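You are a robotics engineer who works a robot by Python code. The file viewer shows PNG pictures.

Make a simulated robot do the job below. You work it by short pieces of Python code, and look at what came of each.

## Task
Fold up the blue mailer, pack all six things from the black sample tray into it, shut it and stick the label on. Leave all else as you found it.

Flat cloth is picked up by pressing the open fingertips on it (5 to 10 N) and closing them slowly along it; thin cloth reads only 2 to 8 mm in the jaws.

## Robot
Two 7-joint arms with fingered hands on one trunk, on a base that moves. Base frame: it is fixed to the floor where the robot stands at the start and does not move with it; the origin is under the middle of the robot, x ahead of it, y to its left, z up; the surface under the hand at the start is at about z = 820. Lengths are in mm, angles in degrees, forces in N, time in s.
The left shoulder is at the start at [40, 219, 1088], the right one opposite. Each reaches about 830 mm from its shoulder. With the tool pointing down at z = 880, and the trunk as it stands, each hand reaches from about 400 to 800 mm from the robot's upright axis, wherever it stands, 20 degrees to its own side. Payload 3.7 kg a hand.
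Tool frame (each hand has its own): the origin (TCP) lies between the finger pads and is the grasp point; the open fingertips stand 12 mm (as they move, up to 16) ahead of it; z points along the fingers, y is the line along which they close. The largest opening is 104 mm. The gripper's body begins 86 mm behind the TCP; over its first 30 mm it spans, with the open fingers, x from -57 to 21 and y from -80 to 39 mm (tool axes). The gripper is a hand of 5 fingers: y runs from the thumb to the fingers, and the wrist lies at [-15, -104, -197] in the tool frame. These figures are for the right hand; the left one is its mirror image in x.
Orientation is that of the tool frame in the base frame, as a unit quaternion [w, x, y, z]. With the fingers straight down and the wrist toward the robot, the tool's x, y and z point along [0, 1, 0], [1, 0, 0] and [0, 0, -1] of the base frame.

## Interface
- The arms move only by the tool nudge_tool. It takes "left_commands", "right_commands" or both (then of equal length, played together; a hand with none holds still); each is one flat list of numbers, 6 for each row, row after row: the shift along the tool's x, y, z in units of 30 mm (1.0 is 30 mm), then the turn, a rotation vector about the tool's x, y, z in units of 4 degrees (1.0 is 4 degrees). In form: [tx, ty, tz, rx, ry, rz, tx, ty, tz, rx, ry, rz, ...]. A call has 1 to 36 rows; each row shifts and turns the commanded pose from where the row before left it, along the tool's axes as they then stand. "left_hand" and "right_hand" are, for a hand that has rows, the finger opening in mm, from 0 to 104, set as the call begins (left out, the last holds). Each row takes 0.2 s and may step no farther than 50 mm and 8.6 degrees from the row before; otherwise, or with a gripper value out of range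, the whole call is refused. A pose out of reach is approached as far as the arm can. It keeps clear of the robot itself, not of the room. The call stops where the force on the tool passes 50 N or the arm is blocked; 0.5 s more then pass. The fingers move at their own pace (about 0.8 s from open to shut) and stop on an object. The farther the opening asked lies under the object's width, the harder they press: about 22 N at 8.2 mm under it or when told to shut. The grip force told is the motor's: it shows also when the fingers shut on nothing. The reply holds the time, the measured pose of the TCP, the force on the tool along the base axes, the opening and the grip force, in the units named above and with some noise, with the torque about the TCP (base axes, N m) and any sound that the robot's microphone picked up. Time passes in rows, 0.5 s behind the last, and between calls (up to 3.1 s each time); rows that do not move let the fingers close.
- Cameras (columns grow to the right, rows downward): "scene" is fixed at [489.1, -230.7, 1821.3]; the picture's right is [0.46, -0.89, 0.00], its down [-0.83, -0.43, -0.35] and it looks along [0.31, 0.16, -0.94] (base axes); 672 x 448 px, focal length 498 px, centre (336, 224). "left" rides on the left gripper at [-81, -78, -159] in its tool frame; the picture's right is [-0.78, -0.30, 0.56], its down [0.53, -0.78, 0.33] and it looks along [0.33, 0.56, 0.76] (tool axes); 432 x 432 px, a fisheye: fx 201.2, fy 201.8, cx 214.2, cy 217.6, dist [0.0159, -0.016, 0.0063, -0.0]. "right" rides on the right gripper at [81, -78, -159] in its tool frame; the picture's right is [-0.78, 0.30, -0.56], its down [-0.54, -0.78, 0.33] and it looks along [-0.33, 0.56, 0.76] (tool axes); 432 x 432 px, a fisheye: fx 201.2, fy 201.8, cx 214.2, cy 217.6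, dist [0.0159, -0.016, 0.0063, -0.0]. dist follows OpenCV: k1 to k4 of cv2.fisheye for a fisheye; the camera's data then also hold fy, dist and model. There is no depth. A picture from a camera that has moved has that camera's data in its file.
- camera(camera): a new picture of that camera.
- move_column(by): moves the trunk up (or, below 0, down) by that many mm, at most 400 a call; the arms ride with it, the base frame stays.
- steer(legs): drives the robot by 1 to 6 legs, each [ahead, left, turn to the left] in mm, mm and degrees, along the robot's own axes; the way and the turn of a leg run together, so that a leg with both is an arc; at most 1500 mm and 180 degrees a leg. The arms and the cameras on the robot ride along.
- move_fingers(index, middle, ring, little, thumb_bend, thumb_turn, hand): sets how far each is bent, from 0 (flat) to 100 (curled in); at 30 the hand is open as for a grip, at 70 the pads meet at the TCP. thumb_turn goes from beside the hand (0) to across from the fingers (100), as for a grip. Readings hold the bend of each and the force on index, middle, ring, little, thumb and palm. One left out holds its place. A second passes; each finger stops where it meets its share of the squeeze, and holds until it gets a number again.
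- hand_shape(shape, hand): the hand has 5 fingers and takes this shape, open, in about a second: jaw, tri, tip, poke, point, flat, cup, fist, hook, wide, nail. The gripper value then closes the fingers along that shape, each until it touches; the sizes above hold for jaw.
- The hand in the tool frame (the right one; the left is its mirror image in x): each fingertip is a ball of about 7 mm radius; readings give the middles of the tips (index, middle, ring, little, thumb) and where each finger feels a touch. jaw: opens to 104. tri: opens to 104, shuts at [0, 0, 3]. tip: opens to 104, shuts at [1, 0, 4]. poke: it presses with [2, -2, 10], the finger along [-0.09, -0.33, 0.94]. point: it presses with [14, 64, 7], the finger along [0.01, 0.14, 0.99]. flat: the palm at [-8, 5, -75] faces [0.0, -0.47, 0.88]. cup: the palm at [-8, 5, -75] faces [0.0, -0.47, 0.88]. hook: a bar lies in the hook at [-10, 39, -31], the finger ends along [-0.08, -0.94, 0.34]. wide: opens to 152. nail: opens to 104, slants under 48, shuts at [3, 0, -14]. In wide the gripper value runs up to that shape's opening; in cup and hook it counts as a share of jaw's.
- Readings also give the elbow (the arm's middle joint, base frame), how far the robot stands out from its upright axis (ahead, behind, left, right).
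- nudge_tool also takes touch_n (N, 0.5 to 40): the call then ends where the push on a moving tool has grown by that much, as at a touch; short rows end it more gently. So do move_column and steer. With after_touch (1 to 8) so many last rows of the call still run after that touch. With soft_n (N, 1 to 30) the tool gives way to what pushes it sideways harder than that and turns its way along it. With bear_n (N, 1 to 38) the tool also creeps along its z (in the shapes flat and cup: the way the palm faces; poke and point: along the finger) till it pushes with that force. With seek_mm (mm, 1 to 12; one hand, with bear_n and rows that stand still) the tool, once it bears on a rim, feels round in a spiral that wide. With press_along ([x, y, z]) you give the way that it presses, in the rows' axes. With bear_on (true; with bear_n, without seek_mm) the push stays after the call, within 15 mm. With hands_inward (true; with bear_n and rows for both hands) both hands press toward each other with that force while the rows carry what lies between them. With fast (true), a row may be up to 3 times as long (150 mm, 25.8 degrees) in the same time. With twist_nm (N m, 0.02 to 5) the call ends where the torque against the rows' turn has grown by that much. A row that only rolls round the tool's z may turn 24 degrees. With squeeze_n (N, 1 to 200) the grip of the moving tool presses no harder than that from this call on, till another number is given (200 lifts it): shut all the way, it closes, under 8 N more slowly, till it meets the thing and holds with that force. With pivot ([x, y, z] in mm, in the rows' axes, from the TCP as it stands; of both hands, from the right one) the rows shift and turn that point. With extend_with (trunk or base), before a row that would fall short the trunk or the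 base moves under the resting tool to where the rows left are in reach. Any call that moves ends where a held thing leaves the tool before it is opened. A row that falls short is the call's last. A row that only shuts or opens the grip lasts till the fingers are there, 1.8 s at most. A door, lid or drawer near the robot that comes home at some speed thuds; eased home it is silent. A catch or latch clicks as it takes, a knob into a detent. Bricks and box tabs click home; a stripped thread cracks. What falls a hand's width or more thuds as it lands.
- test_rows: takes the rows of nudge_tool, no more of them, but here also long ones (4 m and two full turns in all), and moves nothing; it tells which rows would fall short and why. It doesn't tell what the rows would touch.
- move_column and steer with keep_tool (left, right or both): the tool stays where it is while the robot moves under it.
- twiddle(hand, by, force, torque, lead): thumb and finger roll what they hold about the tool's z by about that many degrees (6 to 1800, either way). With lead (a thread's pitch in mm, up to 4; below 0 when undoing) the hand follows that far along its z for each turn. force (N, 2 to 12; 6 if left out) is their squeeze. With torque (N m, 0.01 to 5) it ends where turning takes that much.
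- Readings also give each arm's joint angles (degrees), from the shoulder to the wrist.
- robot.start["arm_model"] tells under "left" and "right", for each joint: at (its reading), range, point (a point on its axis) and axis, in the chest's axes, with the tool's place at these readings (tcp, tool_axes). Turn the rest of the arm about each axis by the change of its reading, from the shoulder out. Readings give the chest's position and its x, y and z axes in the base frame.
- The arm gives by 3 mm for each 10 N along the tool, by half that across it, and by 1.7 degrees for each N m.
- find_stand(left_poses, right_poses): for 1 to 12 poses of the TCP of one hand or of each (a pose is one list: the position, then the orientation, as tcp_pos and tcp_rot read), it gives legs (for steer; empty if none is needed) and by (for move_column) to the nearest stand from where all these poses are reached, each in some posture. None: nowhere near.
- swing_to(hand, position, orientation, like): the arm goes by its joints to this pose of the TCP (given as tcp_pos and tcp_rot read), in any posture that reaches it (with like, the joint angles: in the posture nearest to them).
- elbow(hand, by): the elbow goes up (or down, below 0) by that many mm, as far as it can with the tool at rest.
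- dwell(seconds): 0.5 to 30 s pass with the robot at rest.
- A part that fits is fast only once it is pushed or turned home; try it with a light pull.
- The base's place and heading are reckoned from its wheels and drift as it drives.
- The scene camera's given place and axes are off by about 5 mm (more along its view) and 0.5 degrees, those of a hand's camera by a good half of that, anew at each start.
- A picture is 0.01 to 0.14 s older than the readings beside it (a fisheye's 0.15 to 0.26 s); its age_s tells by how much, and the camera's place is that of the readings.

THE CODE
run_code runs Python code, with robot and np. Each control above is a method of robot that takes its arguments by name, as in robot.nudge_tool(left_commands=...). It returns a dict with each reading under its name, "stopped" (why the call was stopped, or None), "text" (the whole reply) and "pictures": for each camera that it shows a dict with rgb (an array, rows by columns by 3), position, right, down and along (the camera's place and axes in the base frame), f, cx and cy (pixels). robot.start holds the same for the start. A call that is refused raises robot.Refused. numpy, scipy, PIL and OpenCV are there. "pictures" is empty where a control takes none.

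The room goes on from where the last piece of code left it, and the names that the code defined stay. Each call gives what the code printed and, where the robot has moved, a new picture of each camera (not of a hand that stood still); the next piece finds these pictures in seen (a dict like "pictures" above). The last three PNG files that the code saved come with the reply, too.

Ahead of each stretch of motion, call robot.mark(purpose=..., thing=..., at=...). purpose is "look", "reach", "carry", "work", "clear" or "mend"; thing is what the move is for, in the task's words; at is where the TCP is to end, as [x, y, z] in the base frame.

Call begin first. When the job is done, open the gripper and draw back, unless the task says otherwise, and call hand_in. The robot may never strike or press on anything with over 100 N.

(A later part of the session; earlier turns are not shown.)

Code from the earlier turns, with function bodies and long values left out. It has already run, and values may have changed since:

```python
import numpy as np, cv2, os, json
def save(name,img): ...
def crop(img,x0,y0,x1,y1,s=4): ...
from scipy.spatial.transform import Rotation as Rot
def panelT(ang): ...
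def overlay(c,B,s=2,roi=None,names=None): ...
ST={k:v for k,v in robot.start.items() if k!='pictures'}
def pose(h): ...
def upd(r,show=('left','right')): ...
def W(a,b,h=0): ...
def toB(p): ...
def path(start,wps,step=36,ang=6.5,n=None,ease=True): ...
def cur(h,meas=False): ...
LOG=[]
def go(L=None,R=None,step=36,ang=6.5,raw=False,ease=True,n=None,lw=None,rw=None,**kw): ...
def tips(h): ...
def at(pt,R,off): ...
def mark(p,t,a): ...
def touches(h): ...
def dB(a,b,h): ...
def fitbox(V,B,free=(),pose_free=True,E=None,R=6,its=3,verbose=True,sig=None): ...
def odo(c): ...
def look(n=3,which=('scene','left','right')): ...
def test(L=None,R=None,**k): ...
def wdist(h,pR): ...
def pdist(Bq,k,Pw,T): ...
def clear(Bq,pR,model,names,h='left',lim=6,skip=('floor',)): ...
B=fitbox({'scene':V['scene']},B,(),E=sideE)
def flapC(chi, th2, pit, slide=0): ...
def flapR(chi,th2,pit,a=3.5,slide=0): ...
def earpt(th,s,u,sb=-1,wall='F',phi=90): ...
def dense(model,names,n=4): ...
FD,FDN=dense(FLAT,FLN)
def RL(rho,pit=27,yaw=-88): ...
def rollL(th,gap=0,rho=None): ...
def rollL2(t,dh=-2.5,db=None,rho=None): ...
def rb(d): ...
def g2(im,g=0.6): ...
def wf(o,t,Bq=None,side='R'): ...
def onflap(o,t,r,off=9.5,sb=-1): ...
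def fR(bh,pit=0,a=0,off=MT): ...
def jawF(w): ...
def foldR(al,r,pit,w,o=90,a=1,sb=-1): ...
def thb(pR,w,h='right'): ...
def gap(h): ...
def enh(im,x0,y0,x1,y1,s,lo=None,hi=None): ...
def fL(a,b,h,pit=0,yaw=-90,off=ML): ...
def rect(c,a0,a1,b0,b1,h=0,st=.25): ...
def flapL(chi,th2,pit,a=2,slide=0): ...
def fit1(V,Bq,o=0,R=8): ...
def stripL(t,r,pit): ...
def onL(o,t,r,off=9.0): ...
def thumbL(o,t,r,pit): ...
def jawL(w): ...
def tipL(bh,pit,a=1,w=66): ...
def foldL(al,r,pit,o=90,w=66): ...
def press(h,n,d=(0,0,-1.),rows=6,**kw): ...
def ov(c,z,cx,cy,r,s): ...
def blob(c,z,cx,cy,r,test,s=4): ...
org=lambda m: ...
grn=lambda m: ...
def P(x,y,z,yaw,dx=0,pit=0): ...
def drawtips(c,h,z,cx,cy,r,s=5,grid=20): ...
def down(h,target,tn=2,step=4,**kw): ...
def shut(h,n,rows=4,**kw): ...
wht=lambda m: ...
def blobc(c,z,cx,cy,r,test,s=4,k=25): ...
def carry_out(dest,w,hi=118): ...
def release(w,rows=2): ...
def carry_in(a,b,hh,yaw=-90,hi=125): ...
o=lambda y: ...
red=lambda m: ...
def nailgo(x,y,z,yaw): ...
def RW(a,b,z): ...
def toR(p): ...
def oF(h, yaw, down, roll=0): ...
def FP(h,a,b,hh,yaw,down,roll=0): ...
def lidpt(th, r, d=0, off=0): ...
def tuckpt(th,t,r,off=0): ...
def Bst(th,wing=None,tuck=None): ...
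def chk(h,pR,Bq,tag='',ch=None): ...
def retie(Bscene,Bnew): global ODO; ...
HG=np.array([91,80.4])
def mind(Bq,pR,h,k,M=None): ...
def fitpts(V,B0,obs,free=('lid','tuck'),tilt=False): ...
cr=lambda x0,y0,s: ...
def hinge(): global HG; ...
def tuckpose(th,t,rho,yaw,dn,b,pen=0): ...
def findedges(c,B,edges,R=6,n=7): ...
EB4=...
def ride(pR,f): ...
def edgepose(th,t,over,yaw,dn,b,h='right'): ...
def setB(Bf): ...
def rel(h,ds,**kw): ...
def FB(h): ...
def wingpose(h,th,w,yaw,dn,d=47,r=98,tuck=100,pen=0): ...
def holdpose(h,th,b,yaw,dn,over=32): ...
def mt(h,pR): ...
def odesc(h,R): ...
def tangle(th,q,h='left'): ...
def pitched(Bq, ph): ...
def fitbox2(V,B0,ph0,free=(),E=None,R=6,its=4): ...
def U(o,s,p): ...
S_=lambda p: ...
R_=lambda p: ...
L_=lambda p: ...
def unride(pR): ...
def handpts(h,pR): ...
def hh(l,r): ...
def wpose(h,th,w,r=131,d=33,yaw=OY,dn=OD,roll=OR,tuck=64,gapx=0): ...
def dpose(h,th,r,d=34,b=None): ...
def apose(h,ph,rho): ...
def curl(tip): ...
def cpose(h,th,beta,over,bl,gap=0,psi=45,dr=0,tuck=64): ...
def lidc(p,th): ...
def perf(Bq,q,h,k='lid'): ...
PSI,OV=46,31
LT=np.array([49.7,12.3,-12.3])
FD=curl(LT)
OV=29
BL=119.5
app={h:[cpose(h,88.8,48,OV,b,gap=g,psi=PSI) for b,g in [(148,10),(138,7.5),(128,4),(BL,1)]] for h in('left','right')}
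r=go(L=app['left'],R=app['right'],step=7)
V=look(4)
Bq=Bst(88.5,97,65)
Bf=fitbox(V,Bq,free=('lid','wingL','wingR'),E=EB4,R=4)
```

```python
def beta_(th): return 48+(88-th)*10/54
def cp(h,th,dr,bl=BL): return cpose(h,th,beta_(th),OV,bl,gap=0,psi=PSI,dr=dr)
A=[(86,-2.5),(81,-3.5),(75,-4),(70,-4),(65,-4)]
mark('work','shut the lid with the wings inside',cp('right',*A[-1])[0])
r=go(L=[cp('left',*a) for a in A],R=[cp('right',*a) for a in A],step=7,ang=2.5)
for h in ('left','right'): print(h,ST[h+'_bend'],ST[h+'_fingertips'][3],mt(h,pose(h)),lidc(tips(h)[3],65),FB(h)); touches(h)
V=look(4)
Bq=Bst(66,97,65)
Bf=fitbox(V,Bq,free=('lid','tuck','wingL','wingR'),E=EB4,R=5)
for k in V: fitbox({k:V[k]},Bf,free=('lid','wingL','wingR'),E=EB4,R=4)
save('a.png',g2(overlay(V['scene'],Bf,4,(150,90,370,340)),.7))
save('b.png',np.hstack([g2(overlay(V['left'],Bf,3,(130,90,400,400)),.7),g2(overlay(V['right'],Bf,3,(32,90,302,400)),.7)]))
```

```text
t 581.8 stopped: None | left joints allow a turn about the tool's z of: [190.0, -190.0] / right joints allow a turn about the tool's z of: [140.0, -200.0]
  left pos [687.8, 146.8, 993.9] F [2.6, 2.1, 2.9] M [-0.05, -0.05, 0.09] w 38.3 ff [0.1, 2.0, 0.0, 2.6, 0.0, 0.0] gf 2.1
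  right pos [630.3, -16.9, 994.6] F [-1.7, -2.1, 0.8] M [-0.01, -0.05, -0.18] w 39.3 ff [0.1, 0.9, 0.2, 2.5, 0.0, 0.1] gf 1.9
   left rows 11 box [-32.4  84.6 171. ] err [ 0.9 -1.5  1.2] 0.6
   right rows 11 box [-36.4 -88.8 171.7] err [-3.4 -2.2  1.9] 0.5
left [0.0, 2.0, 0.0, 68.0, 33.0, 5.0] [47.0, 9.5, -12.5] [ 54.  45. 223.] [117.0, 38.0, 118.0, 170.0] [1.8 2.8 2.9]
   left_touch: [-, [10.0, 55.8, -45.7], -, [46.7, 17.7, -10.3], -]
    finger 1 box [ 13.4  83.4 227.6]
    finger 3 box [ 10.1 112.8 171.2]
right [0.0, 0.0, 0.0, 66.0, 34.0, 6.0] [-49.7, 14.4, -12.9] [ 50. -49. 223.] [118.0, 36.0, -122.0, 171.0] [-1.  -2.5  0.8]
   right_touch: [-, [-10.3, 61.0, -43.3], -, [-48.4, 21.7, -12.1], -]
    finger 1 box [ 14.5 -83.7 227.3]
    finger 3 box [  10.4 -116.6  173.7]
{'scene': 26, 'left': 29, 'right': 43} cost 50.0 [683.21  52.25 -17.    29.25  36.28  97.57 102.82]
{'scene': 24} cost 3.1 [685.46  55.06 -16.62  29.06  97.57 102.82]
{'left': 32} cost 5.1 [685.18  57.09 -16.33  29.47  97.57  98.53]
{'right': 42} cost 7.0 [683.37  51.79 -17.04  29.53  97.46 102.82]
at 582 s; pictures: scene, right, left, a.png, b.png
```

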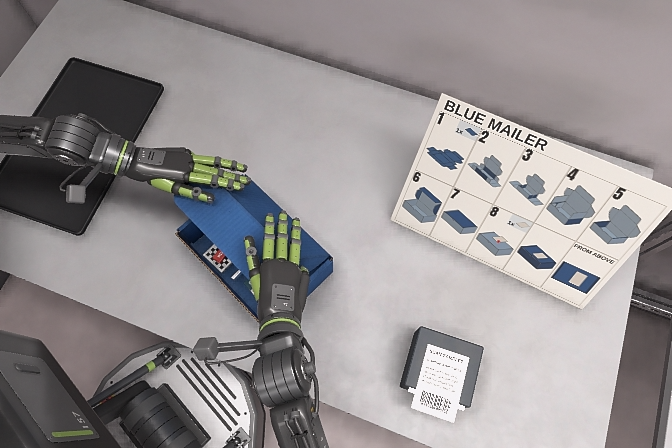

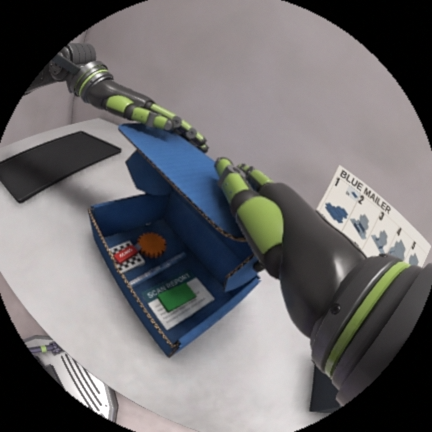

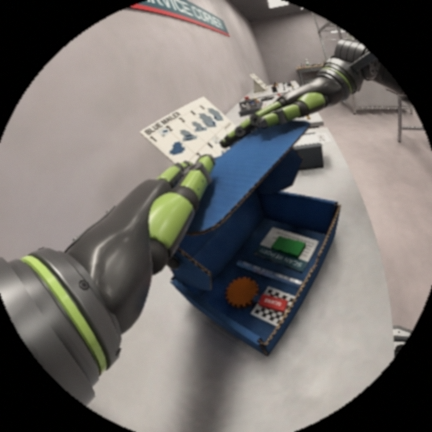

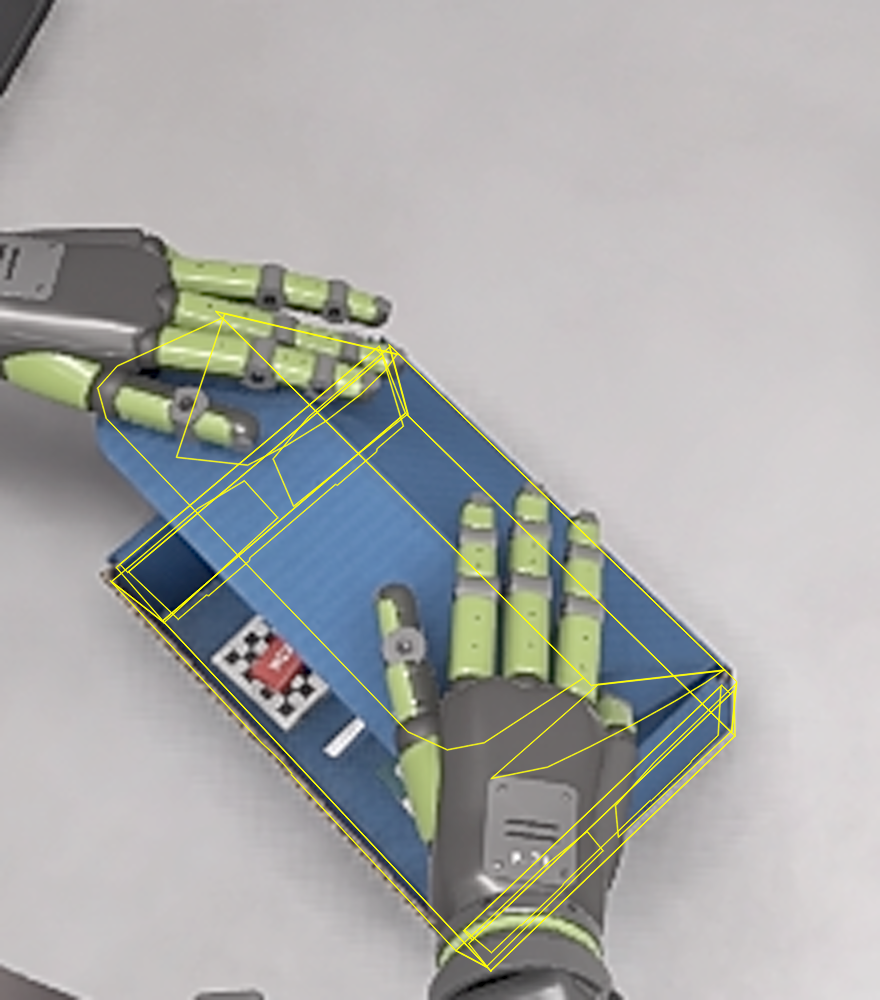

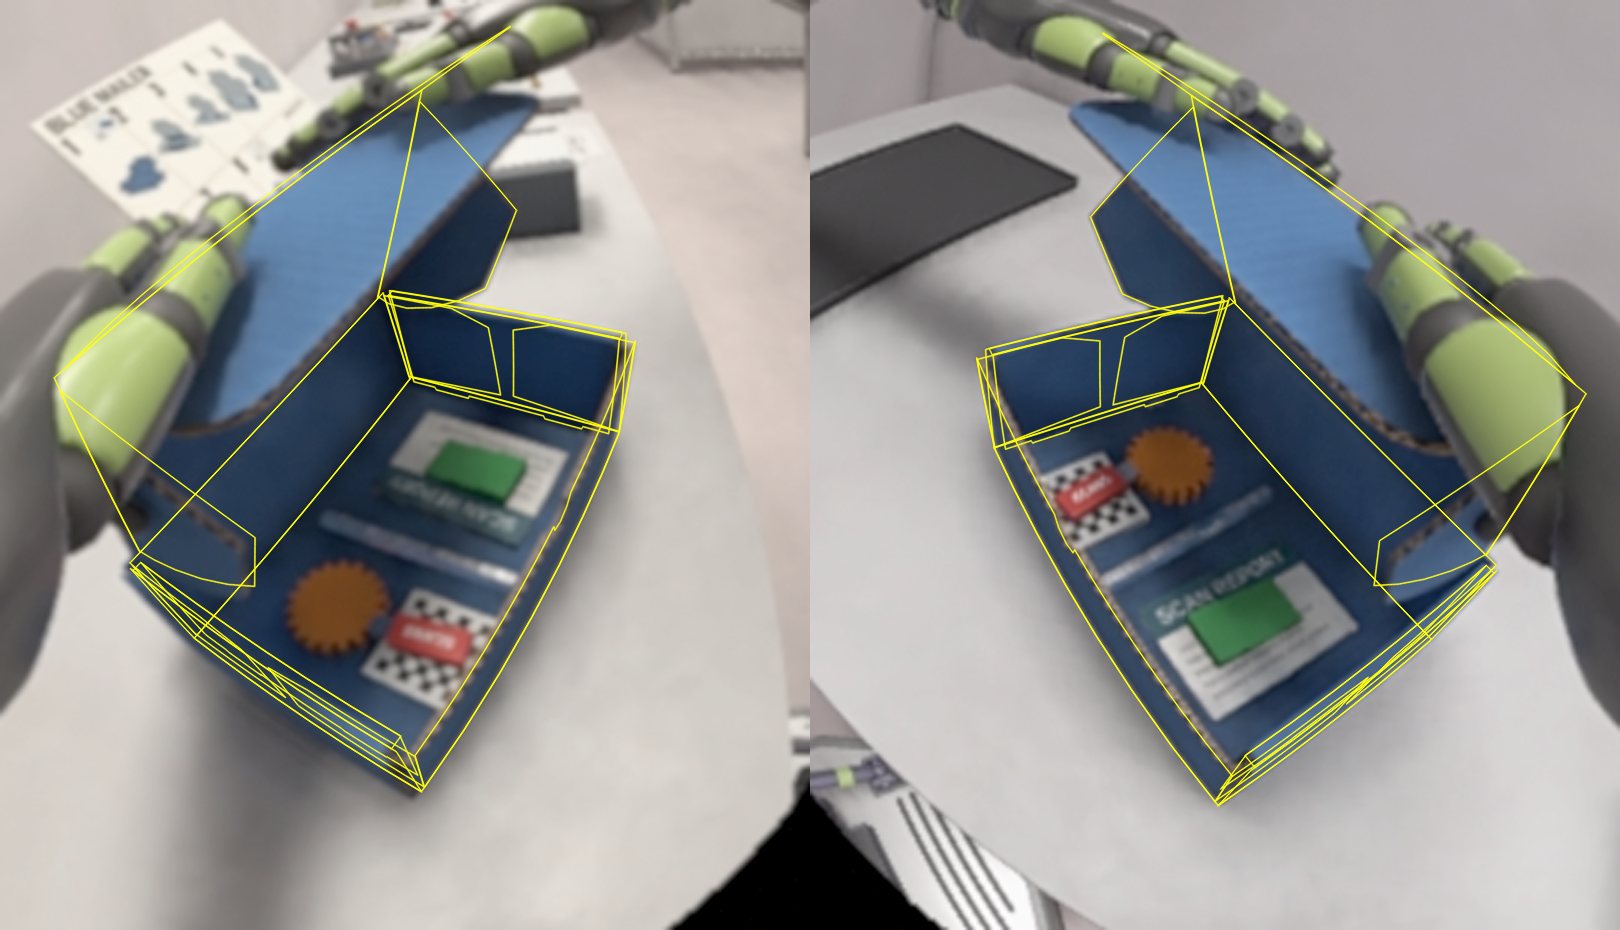

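```python
B.update(x=684.8,y=54.3,yaw=-16.8)
TH0=63.7
def rotb(pR,c,ang):
    # rotate about an axis along b through c=(a,h); ang>0 opens the lid
    ax=dB(0,1,0); Rr=Rot.from_rotvec(ax*np.radians(ang)).as_matrix(); o=W(c[0],0,c[1]); return (Rr@(pR[0]-o)+o,Rr@pR[1])
base={h:cur(h) for h in('left','right')}
def ar(h,th,db,out=0,dr=0):
    s=1 if h=='left' else -1; q=rotb(base[h],lidpt(TH0,162.5),db); q=rotb(q,HG,th-TH0); t=np.radians(th)
    return (q[0]+dB(-dr*np.cos(t),s*out,dr*np.sin(t)),q[1])
A=[(58,1,-.5,0),(52,2,-1,0),(46,3.5,-1,0),(40,5,-1,0),(35,7,3,0),(31,9,10,0)]
for a in A:
    for h in base:
        q=ar(h,*a); print(a[0],h,mt(h,q),odesc(h,q[1])[0],lidc(q[0]+q[1]@(LT*[1 if h=='left' else -1,1,1]),a[0]),wdist(h,q)[0],clear(Bst(a[0],92,65),q,FD,FDN,h,lim=8))
test(L=[ar('left',*a) for a in A],R=[ar('right',*a) for a in A],step=7,ang=2.5)
```

```text
58 left [ 46.  48. 217.] [-50.0, 16.0] [112.0, 26.0, 123.0, 161.0] 312 lid:r2 wingL:l-1 tuck:r3 low:l154
58 right [ 44. -43. 217.] [47.0, 15.0] [114.0, 31.0, -115.0, 160.0] 306 lid:r-0 wingR:l-8 tuck:r-0 low:l153
52 left [ 32.  48. 211.] [-49.0, 12.0] [112.0, 27.0, 122.0, 152.0] 293 lid:r1 wingL:l-2 tuck:r3 low:l145
52 right [ 30. -42. 211.] [46.0, 12.0] [115.0, 32.0, -115.0, 151.0] 286 lid:r-0 wingR:l-9 tuck:r-0 low:l144
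46 left [ 19.  48. 204.] [-48.0, 9.0] [113.0, 29.0, 122.0, 141.0] 278 lid:r1 wingL:l-1 tuck:r3 low:l134
46 right [ 17. -42. 203.] [46.0, 9.0] [115.0, 33.0, -115.0, 140.0] 271 lid:r-0 wingR:l-9 tuck:r-0 low:l133
40 left [  7.  48. 195.] [-47.0, 6.0] [114.0, 30.0, 122.0, 130.0] 267 lid:r1 wingL:l-1 tuck:r3 low:l123
40 right [  5. -42. 194.] [45.0, 6.0] [116.0, 34.0, -115.0, 129.0] 261 lid:r-0 wingR:l-9 tuck:r-0 low:l122
35 left [ -2.  52. 186.] [-47.0, 4.0] [115.0, 32.0, 126.0, 120.0] 262 lid:r3 wingL:l3 tuck:i4 low:l113
35 right [ -4. -46. 185.] [45.0, 4.0] [118.0, 36.0, -119.0, 118.0] 256 lid:r-0 wingR:l-5 tuck:r-0 low:l111
31 left [ -9.  59. 178.] [-47.0, 3.0] [116.0, 33.0, 133.0, 111.0] 260 lid:i4 wingL:r8 tuck:i4 low:l104
31 right [-11. -53. 177.] [45.0, 2.0] [119.0, 37.0, -126.0, 109.0] 254 lid:r0 wingR:l2 tuck:r2 low:l102
14 rows: every row is in reach
at 583 s; pictures: scene
```

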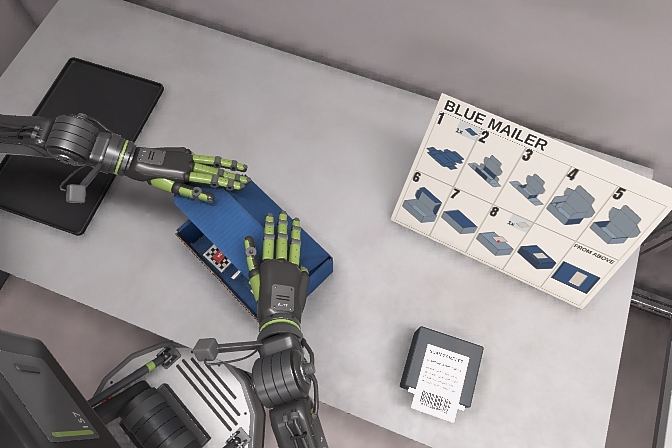

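```python
A=[(58,1,-.5,0),(52,2,-1,0),(46,3.5,-1,0),(41,5,-1,0),(37,6,-1,0)]
mark('work','shut the lid with the wings inside',ar('right',*A[-1])[0])
r=go(L=[ar('left',*a) for a in A],R=[ar('right',a[0],a[1],0,a[3]) for a in A],step=8,ang=2.8)
for h in ('left','right'): print(h,ST[h+'_bend'],mt(h,pose(h)),lidc(tips(h)[3],37),FB(h)); touches(h)
V=look(4)
Bq=Bst(37,97,65)
Bf=fitbox(V,Bq,free=('lid','tuck'),E=EB4,R=4)
for k in V: fitbox({k:V[k]},Bf,free=('lid',),E=EB4,R=4)
save('a.png',g2(overlay(V['scene'],Bf,4,(150,130,370,360)),.7))
save('b.png',np.hstack([g2(crop(V['left']['rgb'],130,90,400,400,3),.6),g2(crop(V['right']['rgb'],32,90,302,400,3),.6)]))
save('c.png',np.hstack([g2(overlay(V['left'],Bf,3,(130,90,400,400)),.7),g2(overlay(V['right'],Bf,3,(32,90,302,400)),.7)]))
```

```text
t 586.0 stopped: None | left joints allow a turn about the tool's z of: [0.0, -20.0] / right joints allow a turn about the tool's z of: [20.0, -20.0]
  left pos [652.2, 156.7, 935.5] F [0.1, 2.6, 1.5] M [-0.06, -0.03, 0.1] w 38.3 ff [0.1, 1.4, 0.2, 1.9, 0.1, 0.0] gf 1.8
  right pos [596.0, -5.8, 935.4] F [-0.8, -1.9, 0.7] M [0.03, 0.02, -0.08] w 39.3 ff [0.0, 0.1, 0.3, 1.9, 0.0, 0.0] gf 1.7
   left rows 10 box [-60.8  88.6 112.6] err [-0.6 -0.8  1.6] 0.1
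   right rows 10 box [-67.6 -83.2 112.5] err [-4.2 -1.2  2.8] 0.4
left [0.0, 2.0, 0.0, 69.0, 33.0, 5.0] [  1.  47. 191.] [117.0, 32.0, 121.0, 124.0] [-0.7  2.5  1.5]
   left_touch: [-, [9.2, 53.8, -47.1], -, [46.3, 14.1, -6.9], -]
    finger 1 box [-39.9  87.7 181.6]
    finger 3 box [-21.4 115.7 122.9]
right [0.0, 0.0, 0.0, 69.0, 34.0, 6.0] [ -4. -46. 191.] [122.0, 38.0, -120.0, 123.0] [-0.2 -2.1  0.7]
   right_touch: [-, -, -, [-48.3, 11.4, -4.5], -]
    finger 3 box [ -28.8 -113.8  118.4]
{'scene': 35, 'left': 9, 'right': 29} cost 33.4 [683.22  53.79 -17.34  56.56  61.33]
{'scene': 37} cost 10.2 [685.73  55.03 -17.23  58.61]
{'left': 15} cost 2.6 [684.17  59.06 -17.6   55.98]
{'right': 31} cost 8.7 [682.7   53.09 -17.08  56.51]
at 586 s; pictures: scene, right, left, a.png, b.png, c.png
```

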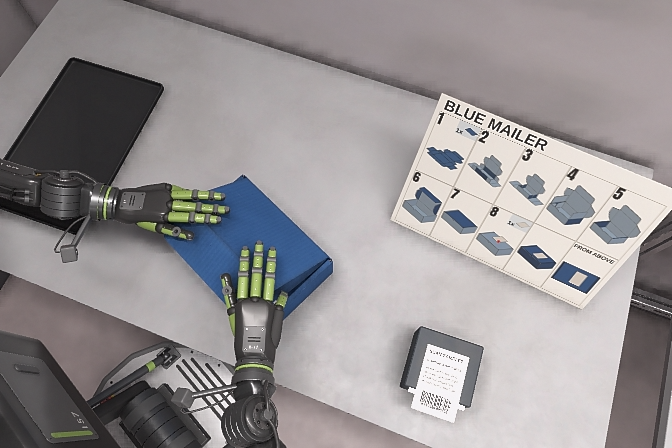

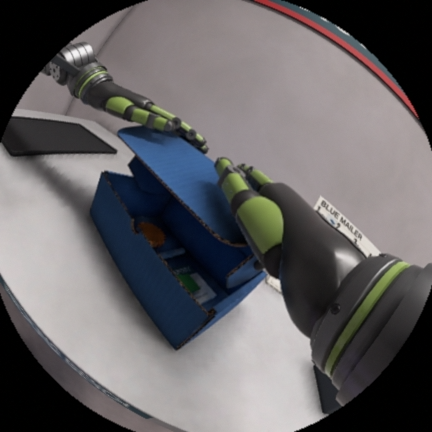

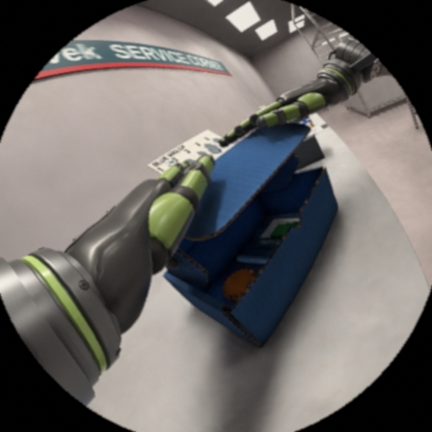

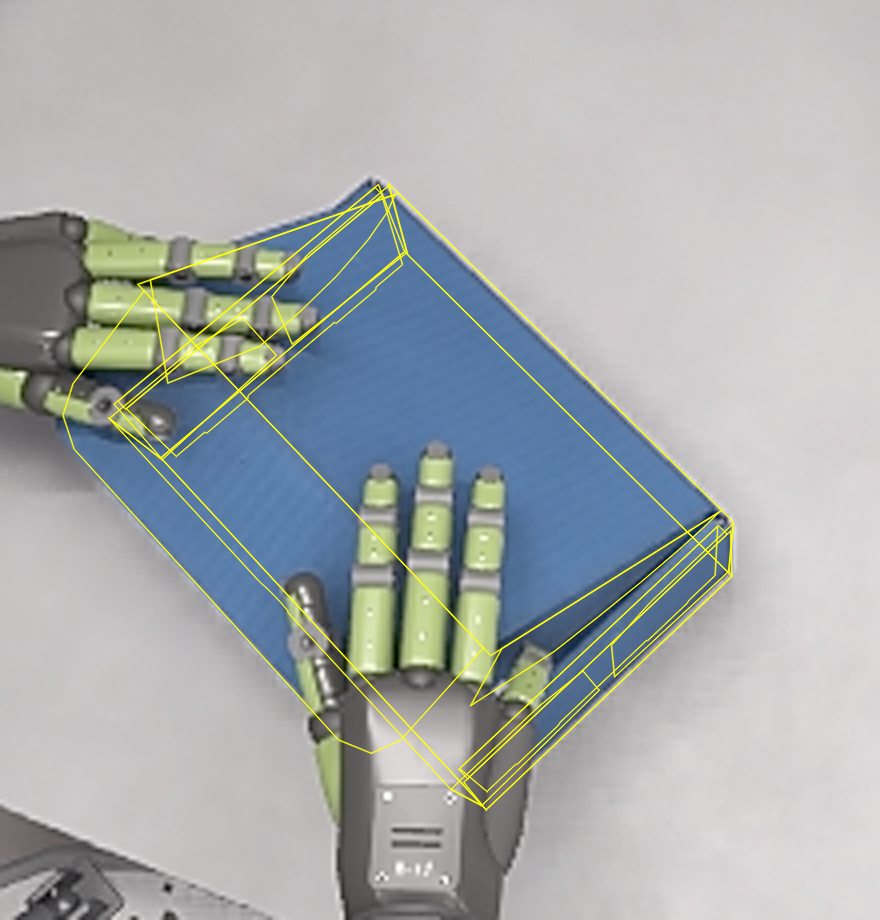

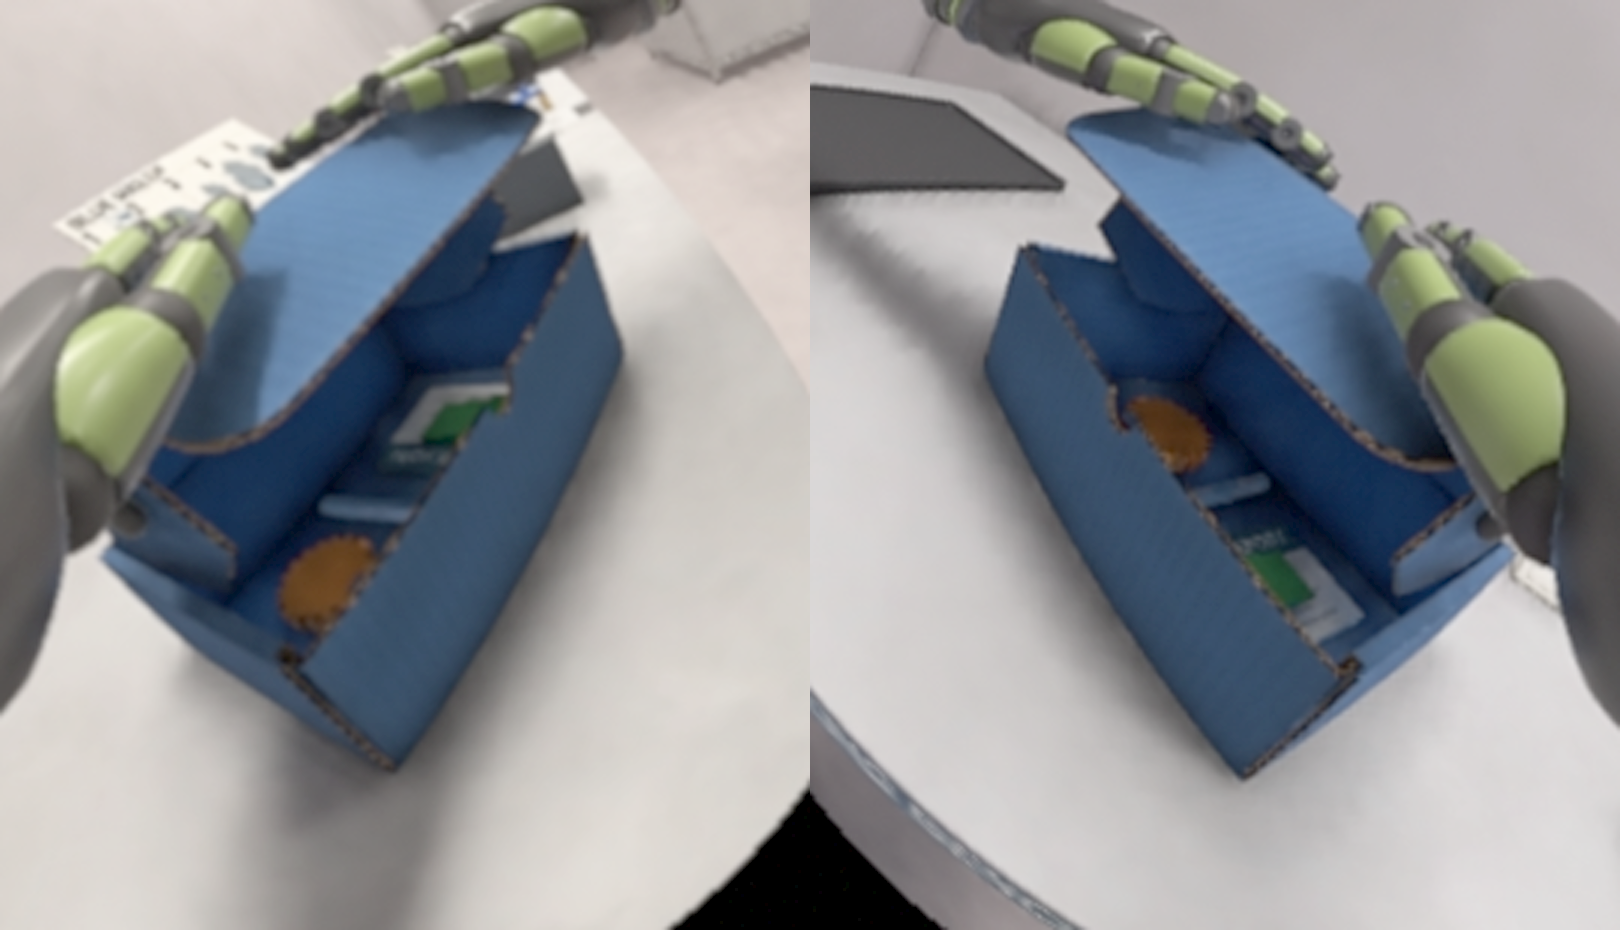

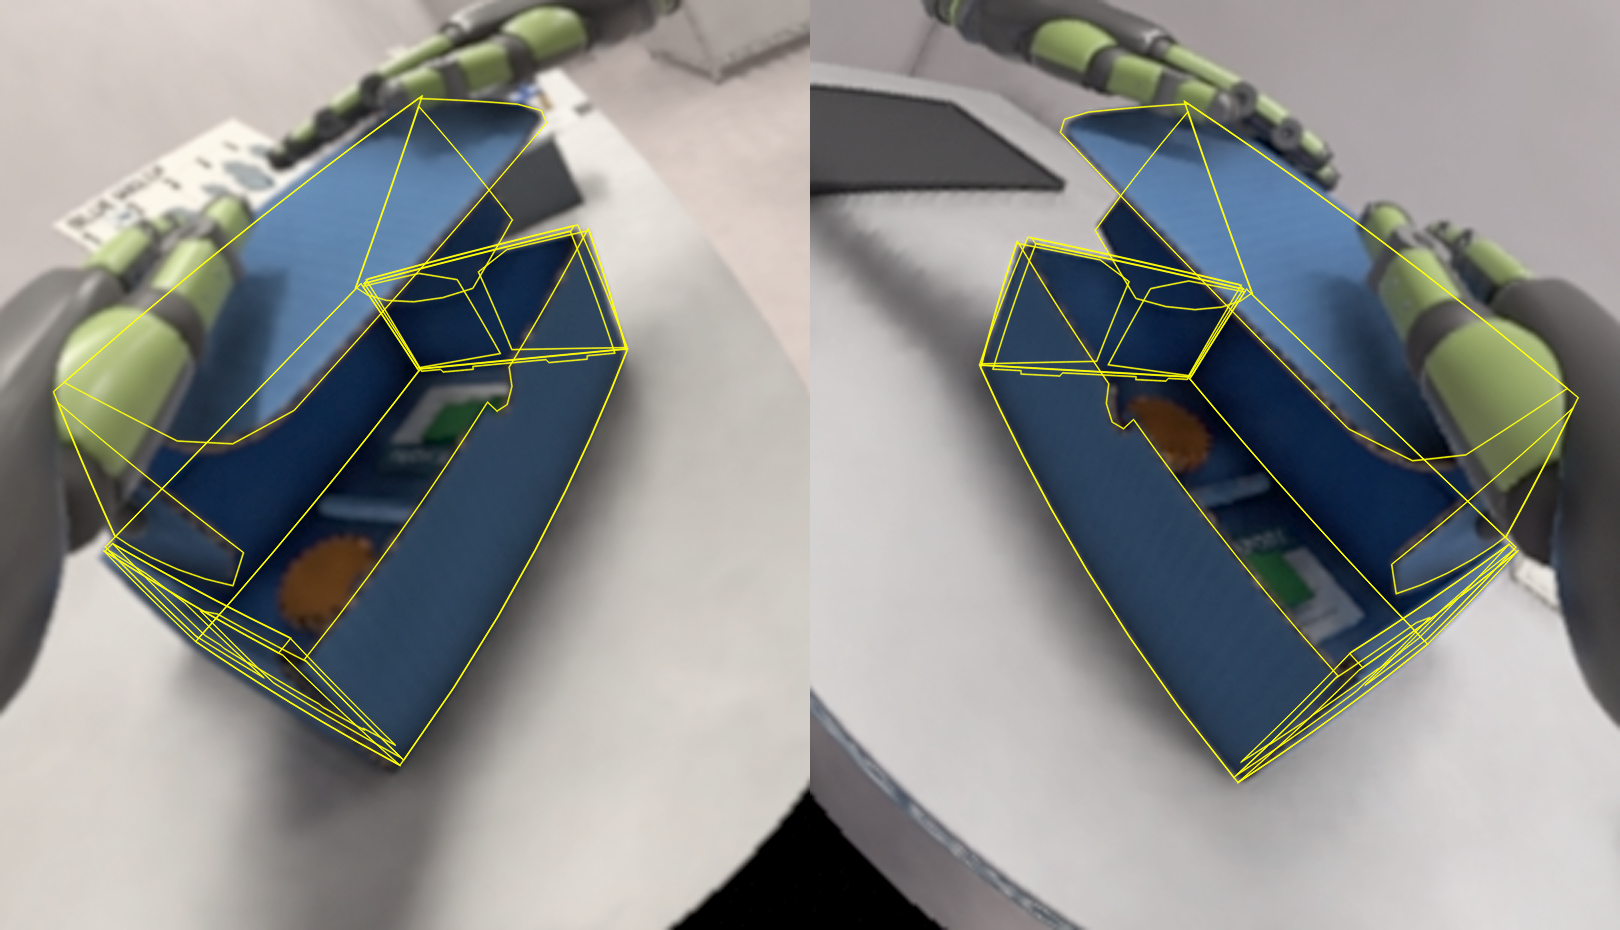

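```python
B.update(x=684.3,y=55.2,yaw=-17.2)
LTR=LT*[-1,1,1]
def LP(a,b,hh_,yaw,dn,roll): return at(W(a,b,hh_),oF('right',yaw,dn,roll),LTR)
def allclear(Bq,q,h,skip=('l',)):
    M=FD.copy()
    if h=='right': M[:,0]*=-1
    keep=[i for i,n in enumerate(FDN) if n not in skip]; M=M[keep]; nm=[FDN[i] for i in keep]
    Pw=M[:,:3]@q[1].T+q[0]; T=panelT(Bq['ang']); best=(1e9,'')
    for k in ('back','lid','tuck','outL','outR','topL','topR','front'):
        d=pdist(Bq,k,Pw,T)[0]-M[:,3]; i=d.argmin(); best=min(best,(d[i],k+':'+nm[i]))
    lo=Pw[:,2]-M[:,3]-B['z']; return min(best,(lo.min(),'table:'+nm[lo.argmin()]))
Bq=Bst(37,92,62); res_=[]
for yaw in (50,60,70,80):
    for dn in (15,25,35):
        for roll in (0,20,40,60):
            q=LP(95,35,55,yaw,dn,roll); c=allclear(Bq,q,'right'); lidd=mind(Bq,q,'right','lid',FD[[i for i,n in enumerate(FDN) if n=='l']])[0]
            ang=np.degrees(Rot.from_matrix(q[1].T@pose('right')[1]).magnitude())
            res_.append((yaw,dn,roll,round(c[0]),c[1],round(lidd),hh(pose('left'),q),round(ang),wdist('right',q)[0]))
for x in res_:
    if x[3]>12 and x[5]>2: print(x)
```

```text
(50, 35, 40, 19, 'lid:fl', 8, 'm-cam24', 45, 487)
(50, 35, 60, 23, 'lid:fl', 11, 'm-cam55', 61, 495)
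(60, 25, 60, 13, 'lid:fl', 11, 'm-cam66', 56, 499)
(60, 35, 40, 23, 'lid:t', 8, 'm-cam31', 44, 502)
(60, 35, 60, 31, 'lid:fl', 12, 'm-cam62', 59, 515)
(70, 25, 40, 16, 'lid:t', 8, 'i-cam49', 42, 507)
(70, 25, 60, 23, 'lid:fl', 13, 'r-t74', 57, 525)
(70, 35, 40, 25, 'lid:t', 9, 'm-cam40', 46, 521)
(70, 35, 60, 37, 'lid:p', 13, 'm-cam69', 59, 538)
(80, 15, 60, 18, 'lid:fl', 14, 'r-t77', 60, 551)
(80, 25, 40, 20, 'lid:t', 9, 'r-t51', 46, 533)
(80, 25, 60, 34, 'lid:fl', 13, 'r-t74', 59, 554)
(80, 35, 40, 17, 'back:i', 9, 'r-t49', 49, 542)
(80, 35, 60, 41, 'back:i', 13, 'r-t72', 60, 561)
at 586 s; pictures: none, as the robot has not moved
```

```python
lt=toB(cur('right')[0]+cur('right')[1]@LTR); print(lt,odesc('right',cur('right')[1]))
Rs=[LP(lt[0]+2,lt[1]-22,lt[2]+5,46,6,1),LP(25,-165,135,52,13,12),LP(100,-140,110,62,23,36),LP(116,-50,72,68,28,54),LP(110,25,54,70,30,60),LP(98,35,52,70,30,60)]
base['left']=cur('left'); TH0=37.3
Ls=[ar('left',36,0,5),ar('left',33,1,7),ar('left',29.5,2,7)]
N=20
pr_=path(cur('right'),Rs,n=N); pl_=path(cur('left'),Ls,n=8); pl_+=[pl_[-1]]*(N-8)
for i,(l,q) in enumerate(zip(pl_,pr_)):
    Bq=Bst(max(29.5,37-i),92,62); print(np.round(toB(q[0]+q[1]@LTR)),hh(l,q),clear(Bq,q,FD,FDN,'right',lim=14))
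print(mt('left',pl_[-1]),odesc('left',pl_[-1][1]),wdist('left',pl_[-1]))
test(L=pl_,R=pr_,raw=True)
```

```text
[ -24.93 -116.4   122.46] ([45.0, 4.0], [-0.11, 0.01, -0.99])
[ -24. -129.  125.] i-i71 lid:r3 wingR:l5 tuck:i3 low:l118
[ -18. -145.  128.] i-i89 lid:i8 wingR:m13 tuck:i8 low:l121
[  -4. -158.  131.] i-i105 lid:t13 tuck:t13 low:l124
[  13. -165.  135.] i-i120  low:l128
[  27. -165.  135.] m-i127  low:l128
[  38. -161.  131.] m-i130  low:l124
[  51. -157.  127.] i-t133  low:l120
[  64. -153.  123.] m-t137  low:l116
[  76. -148.  119.] m-t140  low:l112
[  89. -144.  115.] m-t145  low:l108
[ 100. -140.  110.] m-t151  low:l103
[ 108. -130.  104.] m-t153  low:l97
[ 113. -109.   94.] m-t146  low:l87
[116. -83.  84.] m-t139  low:l77
[116. -57.  75.] m-t133  low:l68
[116. -35.  68.] m-t127  low:l61
[116. -12.  62.] m-t118  low:l55
[114.  10.  57.] r-t109  low:l50
[107.  29.  53.] r-t96 back:l12 low:l46
[98. 35. 52.] r-t86 back:l3 low:l45
[-12.  54. 175.] ([-47.0, 1.0], [-0.01, 0.01, -1.0]) (261, [-197.0, 257.0, 172.0])
20 rows: every row is in reach
at 586 s; pictures: scene
```

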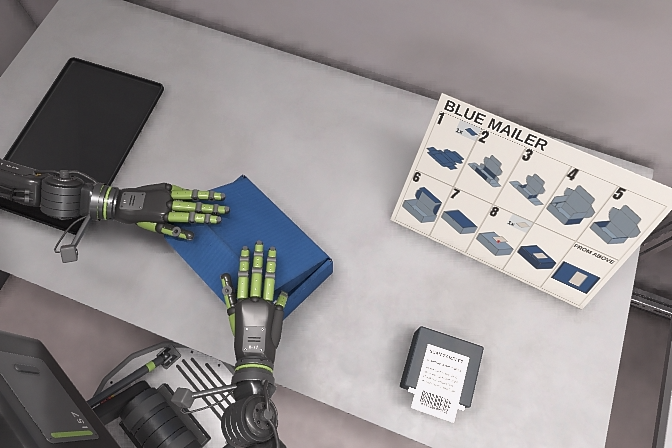

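```python
mark('reach','back wall of the mailer',Rs[-1][0])
r=go(L=pl_,R=pr_,raw=True)
for h in ('left','right'): print(h,ST[h+'_bend'],mt(h,pose(h)),np.round(toB(tips(h)[3])),FB(h)); touches(h)
V=look(4)
Bq=Bst(29.5,92,62)
Bf=fitbox(V,Bq,free=('lid','tuck'),E=EB4,R=4)
for k in V: fitbox({k:V[k]},Bf,free=('lid',),E=EB4,R=4)
save('a.png',np.hstack([g2(crop(V['scene']['rgb'],150,130,370,360,4),.7),g2(overlay(V['scene'],Bf,4,(150,130,370,360)),.7)]))
save('b.png',np.hstack([g2(overlay(V['left'],Bf,2),.6),g2(overlay(V['right'],Bf,2),.6)]))
```

```text
t 591.3 stopped: None | left joints allow a turn about the tool's z of: [10.0, -20.0] / right joints allow a turn about the tool's z of: [90.0, -50.0]
  left pos [651.9, 164.9, 914.2] F [-0.1, 1.3, 2.1] M [-0.02, -0.04, -0.01] w 38.9 ff [0.5, 1.4, 0.4, 0.1, 0.0, 0.0] gf 1.4
  right pos [762.4, 96.8, 905.9] F [2.2, 0.4, -0.9] M [0.04, -0.03, 0.05] w 39.3 ff [0.0, 0.1, 0.1, 1.3, 0.0, 0.0] gf 1.1
   left rows 20 box [-63.4  95.2  91.3] err [ 2.1 -0.8  0.4] 0.2
   right rows 20 box [62.3 62.8 83. ] err [-3.9  0.1  0.7] 0.5
left [0.0, 3.0, 0.0, 70.0, 33.0, 5.0] [-10.  54. 176.] [-32. 128. 107.] [-0.5  1.2  2.1]
   left_touch: [[-10.7, 75.3, -36.2], [11.0, 56.3, -52.3], -, -, -]
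    finger 0 box [-48.1  63.8 167.9]
    finger 1 box [-49.5  96.8 167.6]
right [0.0, 0.0, 0.0, 68.0, 34.0, 6.0] [162. 106.  79.] [93. 34. 54.] [ 2.   1.  -0.9]
   right_touch: [-, -, -, [-46.6, 6.6, -11.3], -]
    finger 3 box [88.3 33.2 54.9]
{'scene': 24, 'left': 18, 'right': 3} cost 13.6 [679.89  60.08 -16.93  61.46  64.87]
{'scene': 29} cost 8.2 [679.64  56.28 -17.1   62.99]
{'left': 18} cost 2.1 [679.76  59.3  -16.2   61.31]
{'right': 6} cost 0.4 [671.07  60.74 -19.73  63.22]
at 591 s; pictures: scene, right, left, a.png, b.png
```

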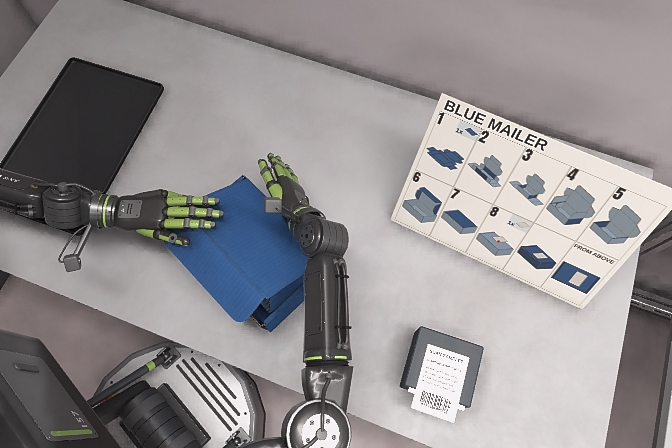

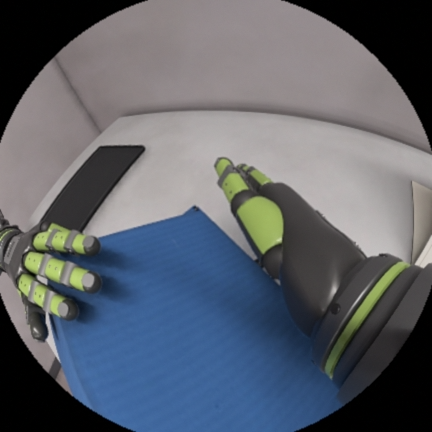

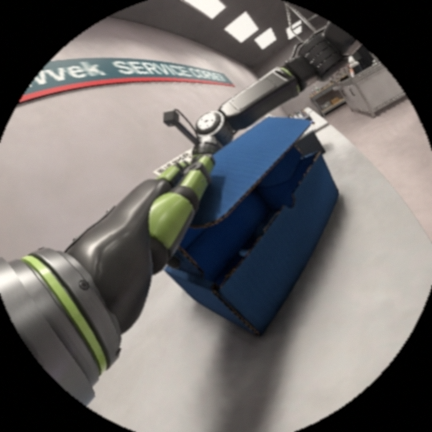

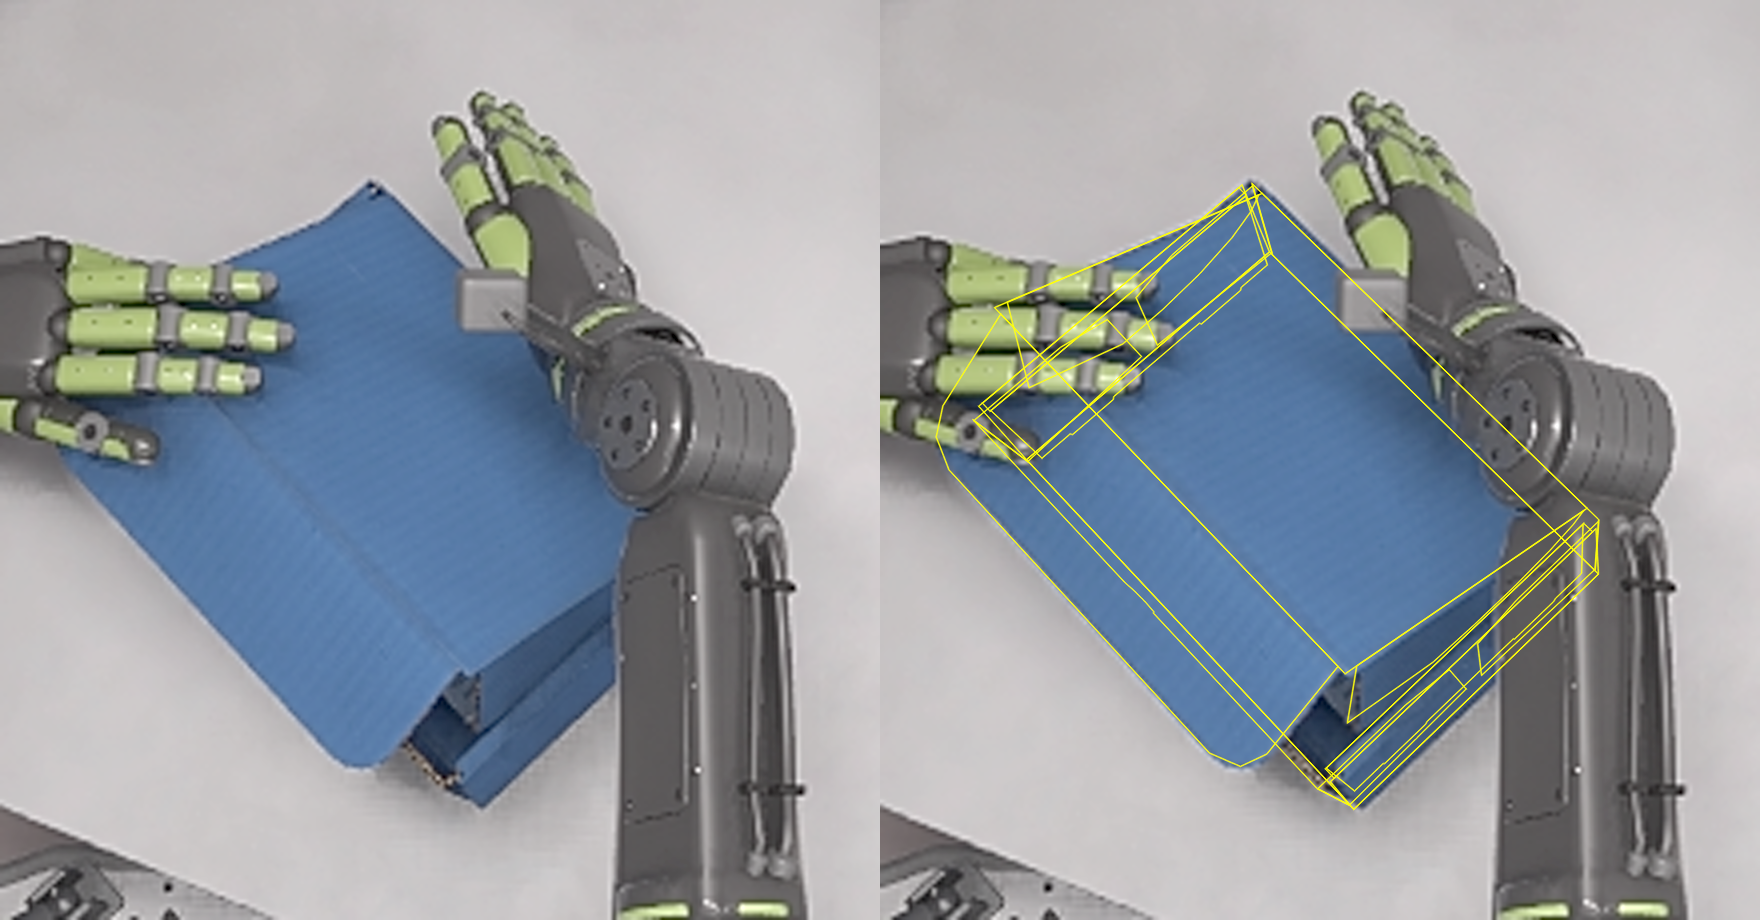

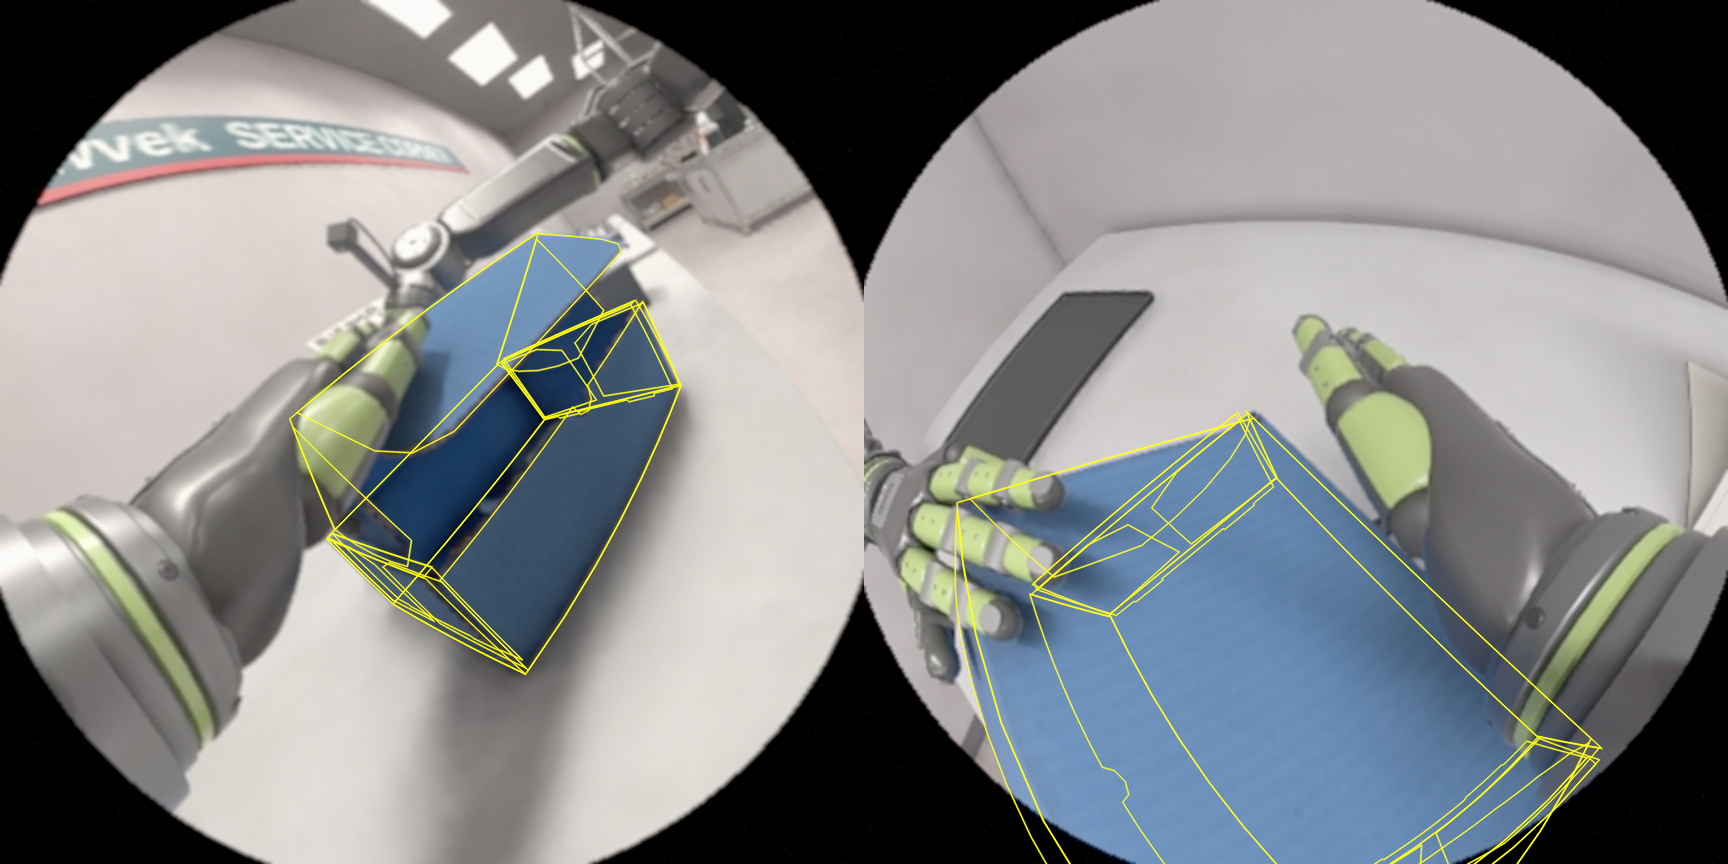

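```python
B.update(x=681.5,y=57.5,yaw=-17.0)
mark('work','push the tuck flap in',pose('left')[0])
r=robot.move_fingers(thumb_bend=90,thumb_turn=40,little=88,hand='left'); upd(r); LOG.append(r)
def st():
    for h in ('left','right'): print(h,ST[h+'_bend'],'thumb tool',ST[h+'_fingertips'][4],'thumb',np.round(toB(tips(h)[4])),'little',np.round(toB(tips(h)[3])),FB(h)); touches(h)
st()
def pics(th,t):
    global V,Bf
    V=look(3); Bq=Bst(th,92,t); Bf=fitbox({k:V[k] for k in('scene','left')},Bq,free=('lid','tuck'),E=EB4,R=4)
    save('a.png',np.hstack([g2(crop(V['scene']['rgb'],150,130,370,360,4),.7),g2(overlay(V['scene'],Bf,4,(150,130,370,360),names=('front','lid','tuck','outR')),.7)]))
    save('b.png',np.hstack([g2(crop(V['left']['rgb'],110,90,370,360,3),.6),g2(overlay(V['left'],Bf,3,(110,90,370,360),names=('front','lid','tuck','outL')),.6)]))
pics(31.5,70)
```

```text
t 592.6 stopped: None | 
  left pos [651.8, 164.8, 914.3] F [-0.2, 0.2, 1.9] M [-0.02, -0.05, -0.04] w 58.7 ff [0.4, 1.3, 0.3, 0.0, 0.3, 0.0] gf 1.2
  right pos [762.5, 96.8, 906.0] F [1.1, -0.3, -0.2] M [0.01, 0.04, -0.01] w 39.3 ff [0.1, 0.0, 0.0, 0.1, 0.0, 0.0] gf 0.0
left [0.0, 3.0, 0.0, 81.0, 92.0, 23.0] thumb tool [-50.5, 36.2, -41.0] thumb [-96.  59. 146.] little [-50. 141. 104.] [-0.2  0.1  1.9]
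   left_touch: [[-11.5, 75.4, -36.0], [11.2, 55.9, -52.4], -, -, [-47.2, 33.8, -33.6]]
    finger 0 box [-45.1  61.7 167.9]
    finger 1 box [-46.   95.9 167.5]
    finger 4 box [-91.6  59.1 139. ]
right [0.0, 0.0, 0.0, 67.0, 34.0, 6.0] thumb tool [40.6, 57.8, -46.6] thumb [122.  91. 139.] little [97. 32. 54.] [ 1.1  0.  -0.2]
{'scene': 26, 'left': 14} cost 11.2 [679.8   59.1  -16.42  61.6   63.98]
at 593 s; pictures: scene, left, a.png, b.png
```

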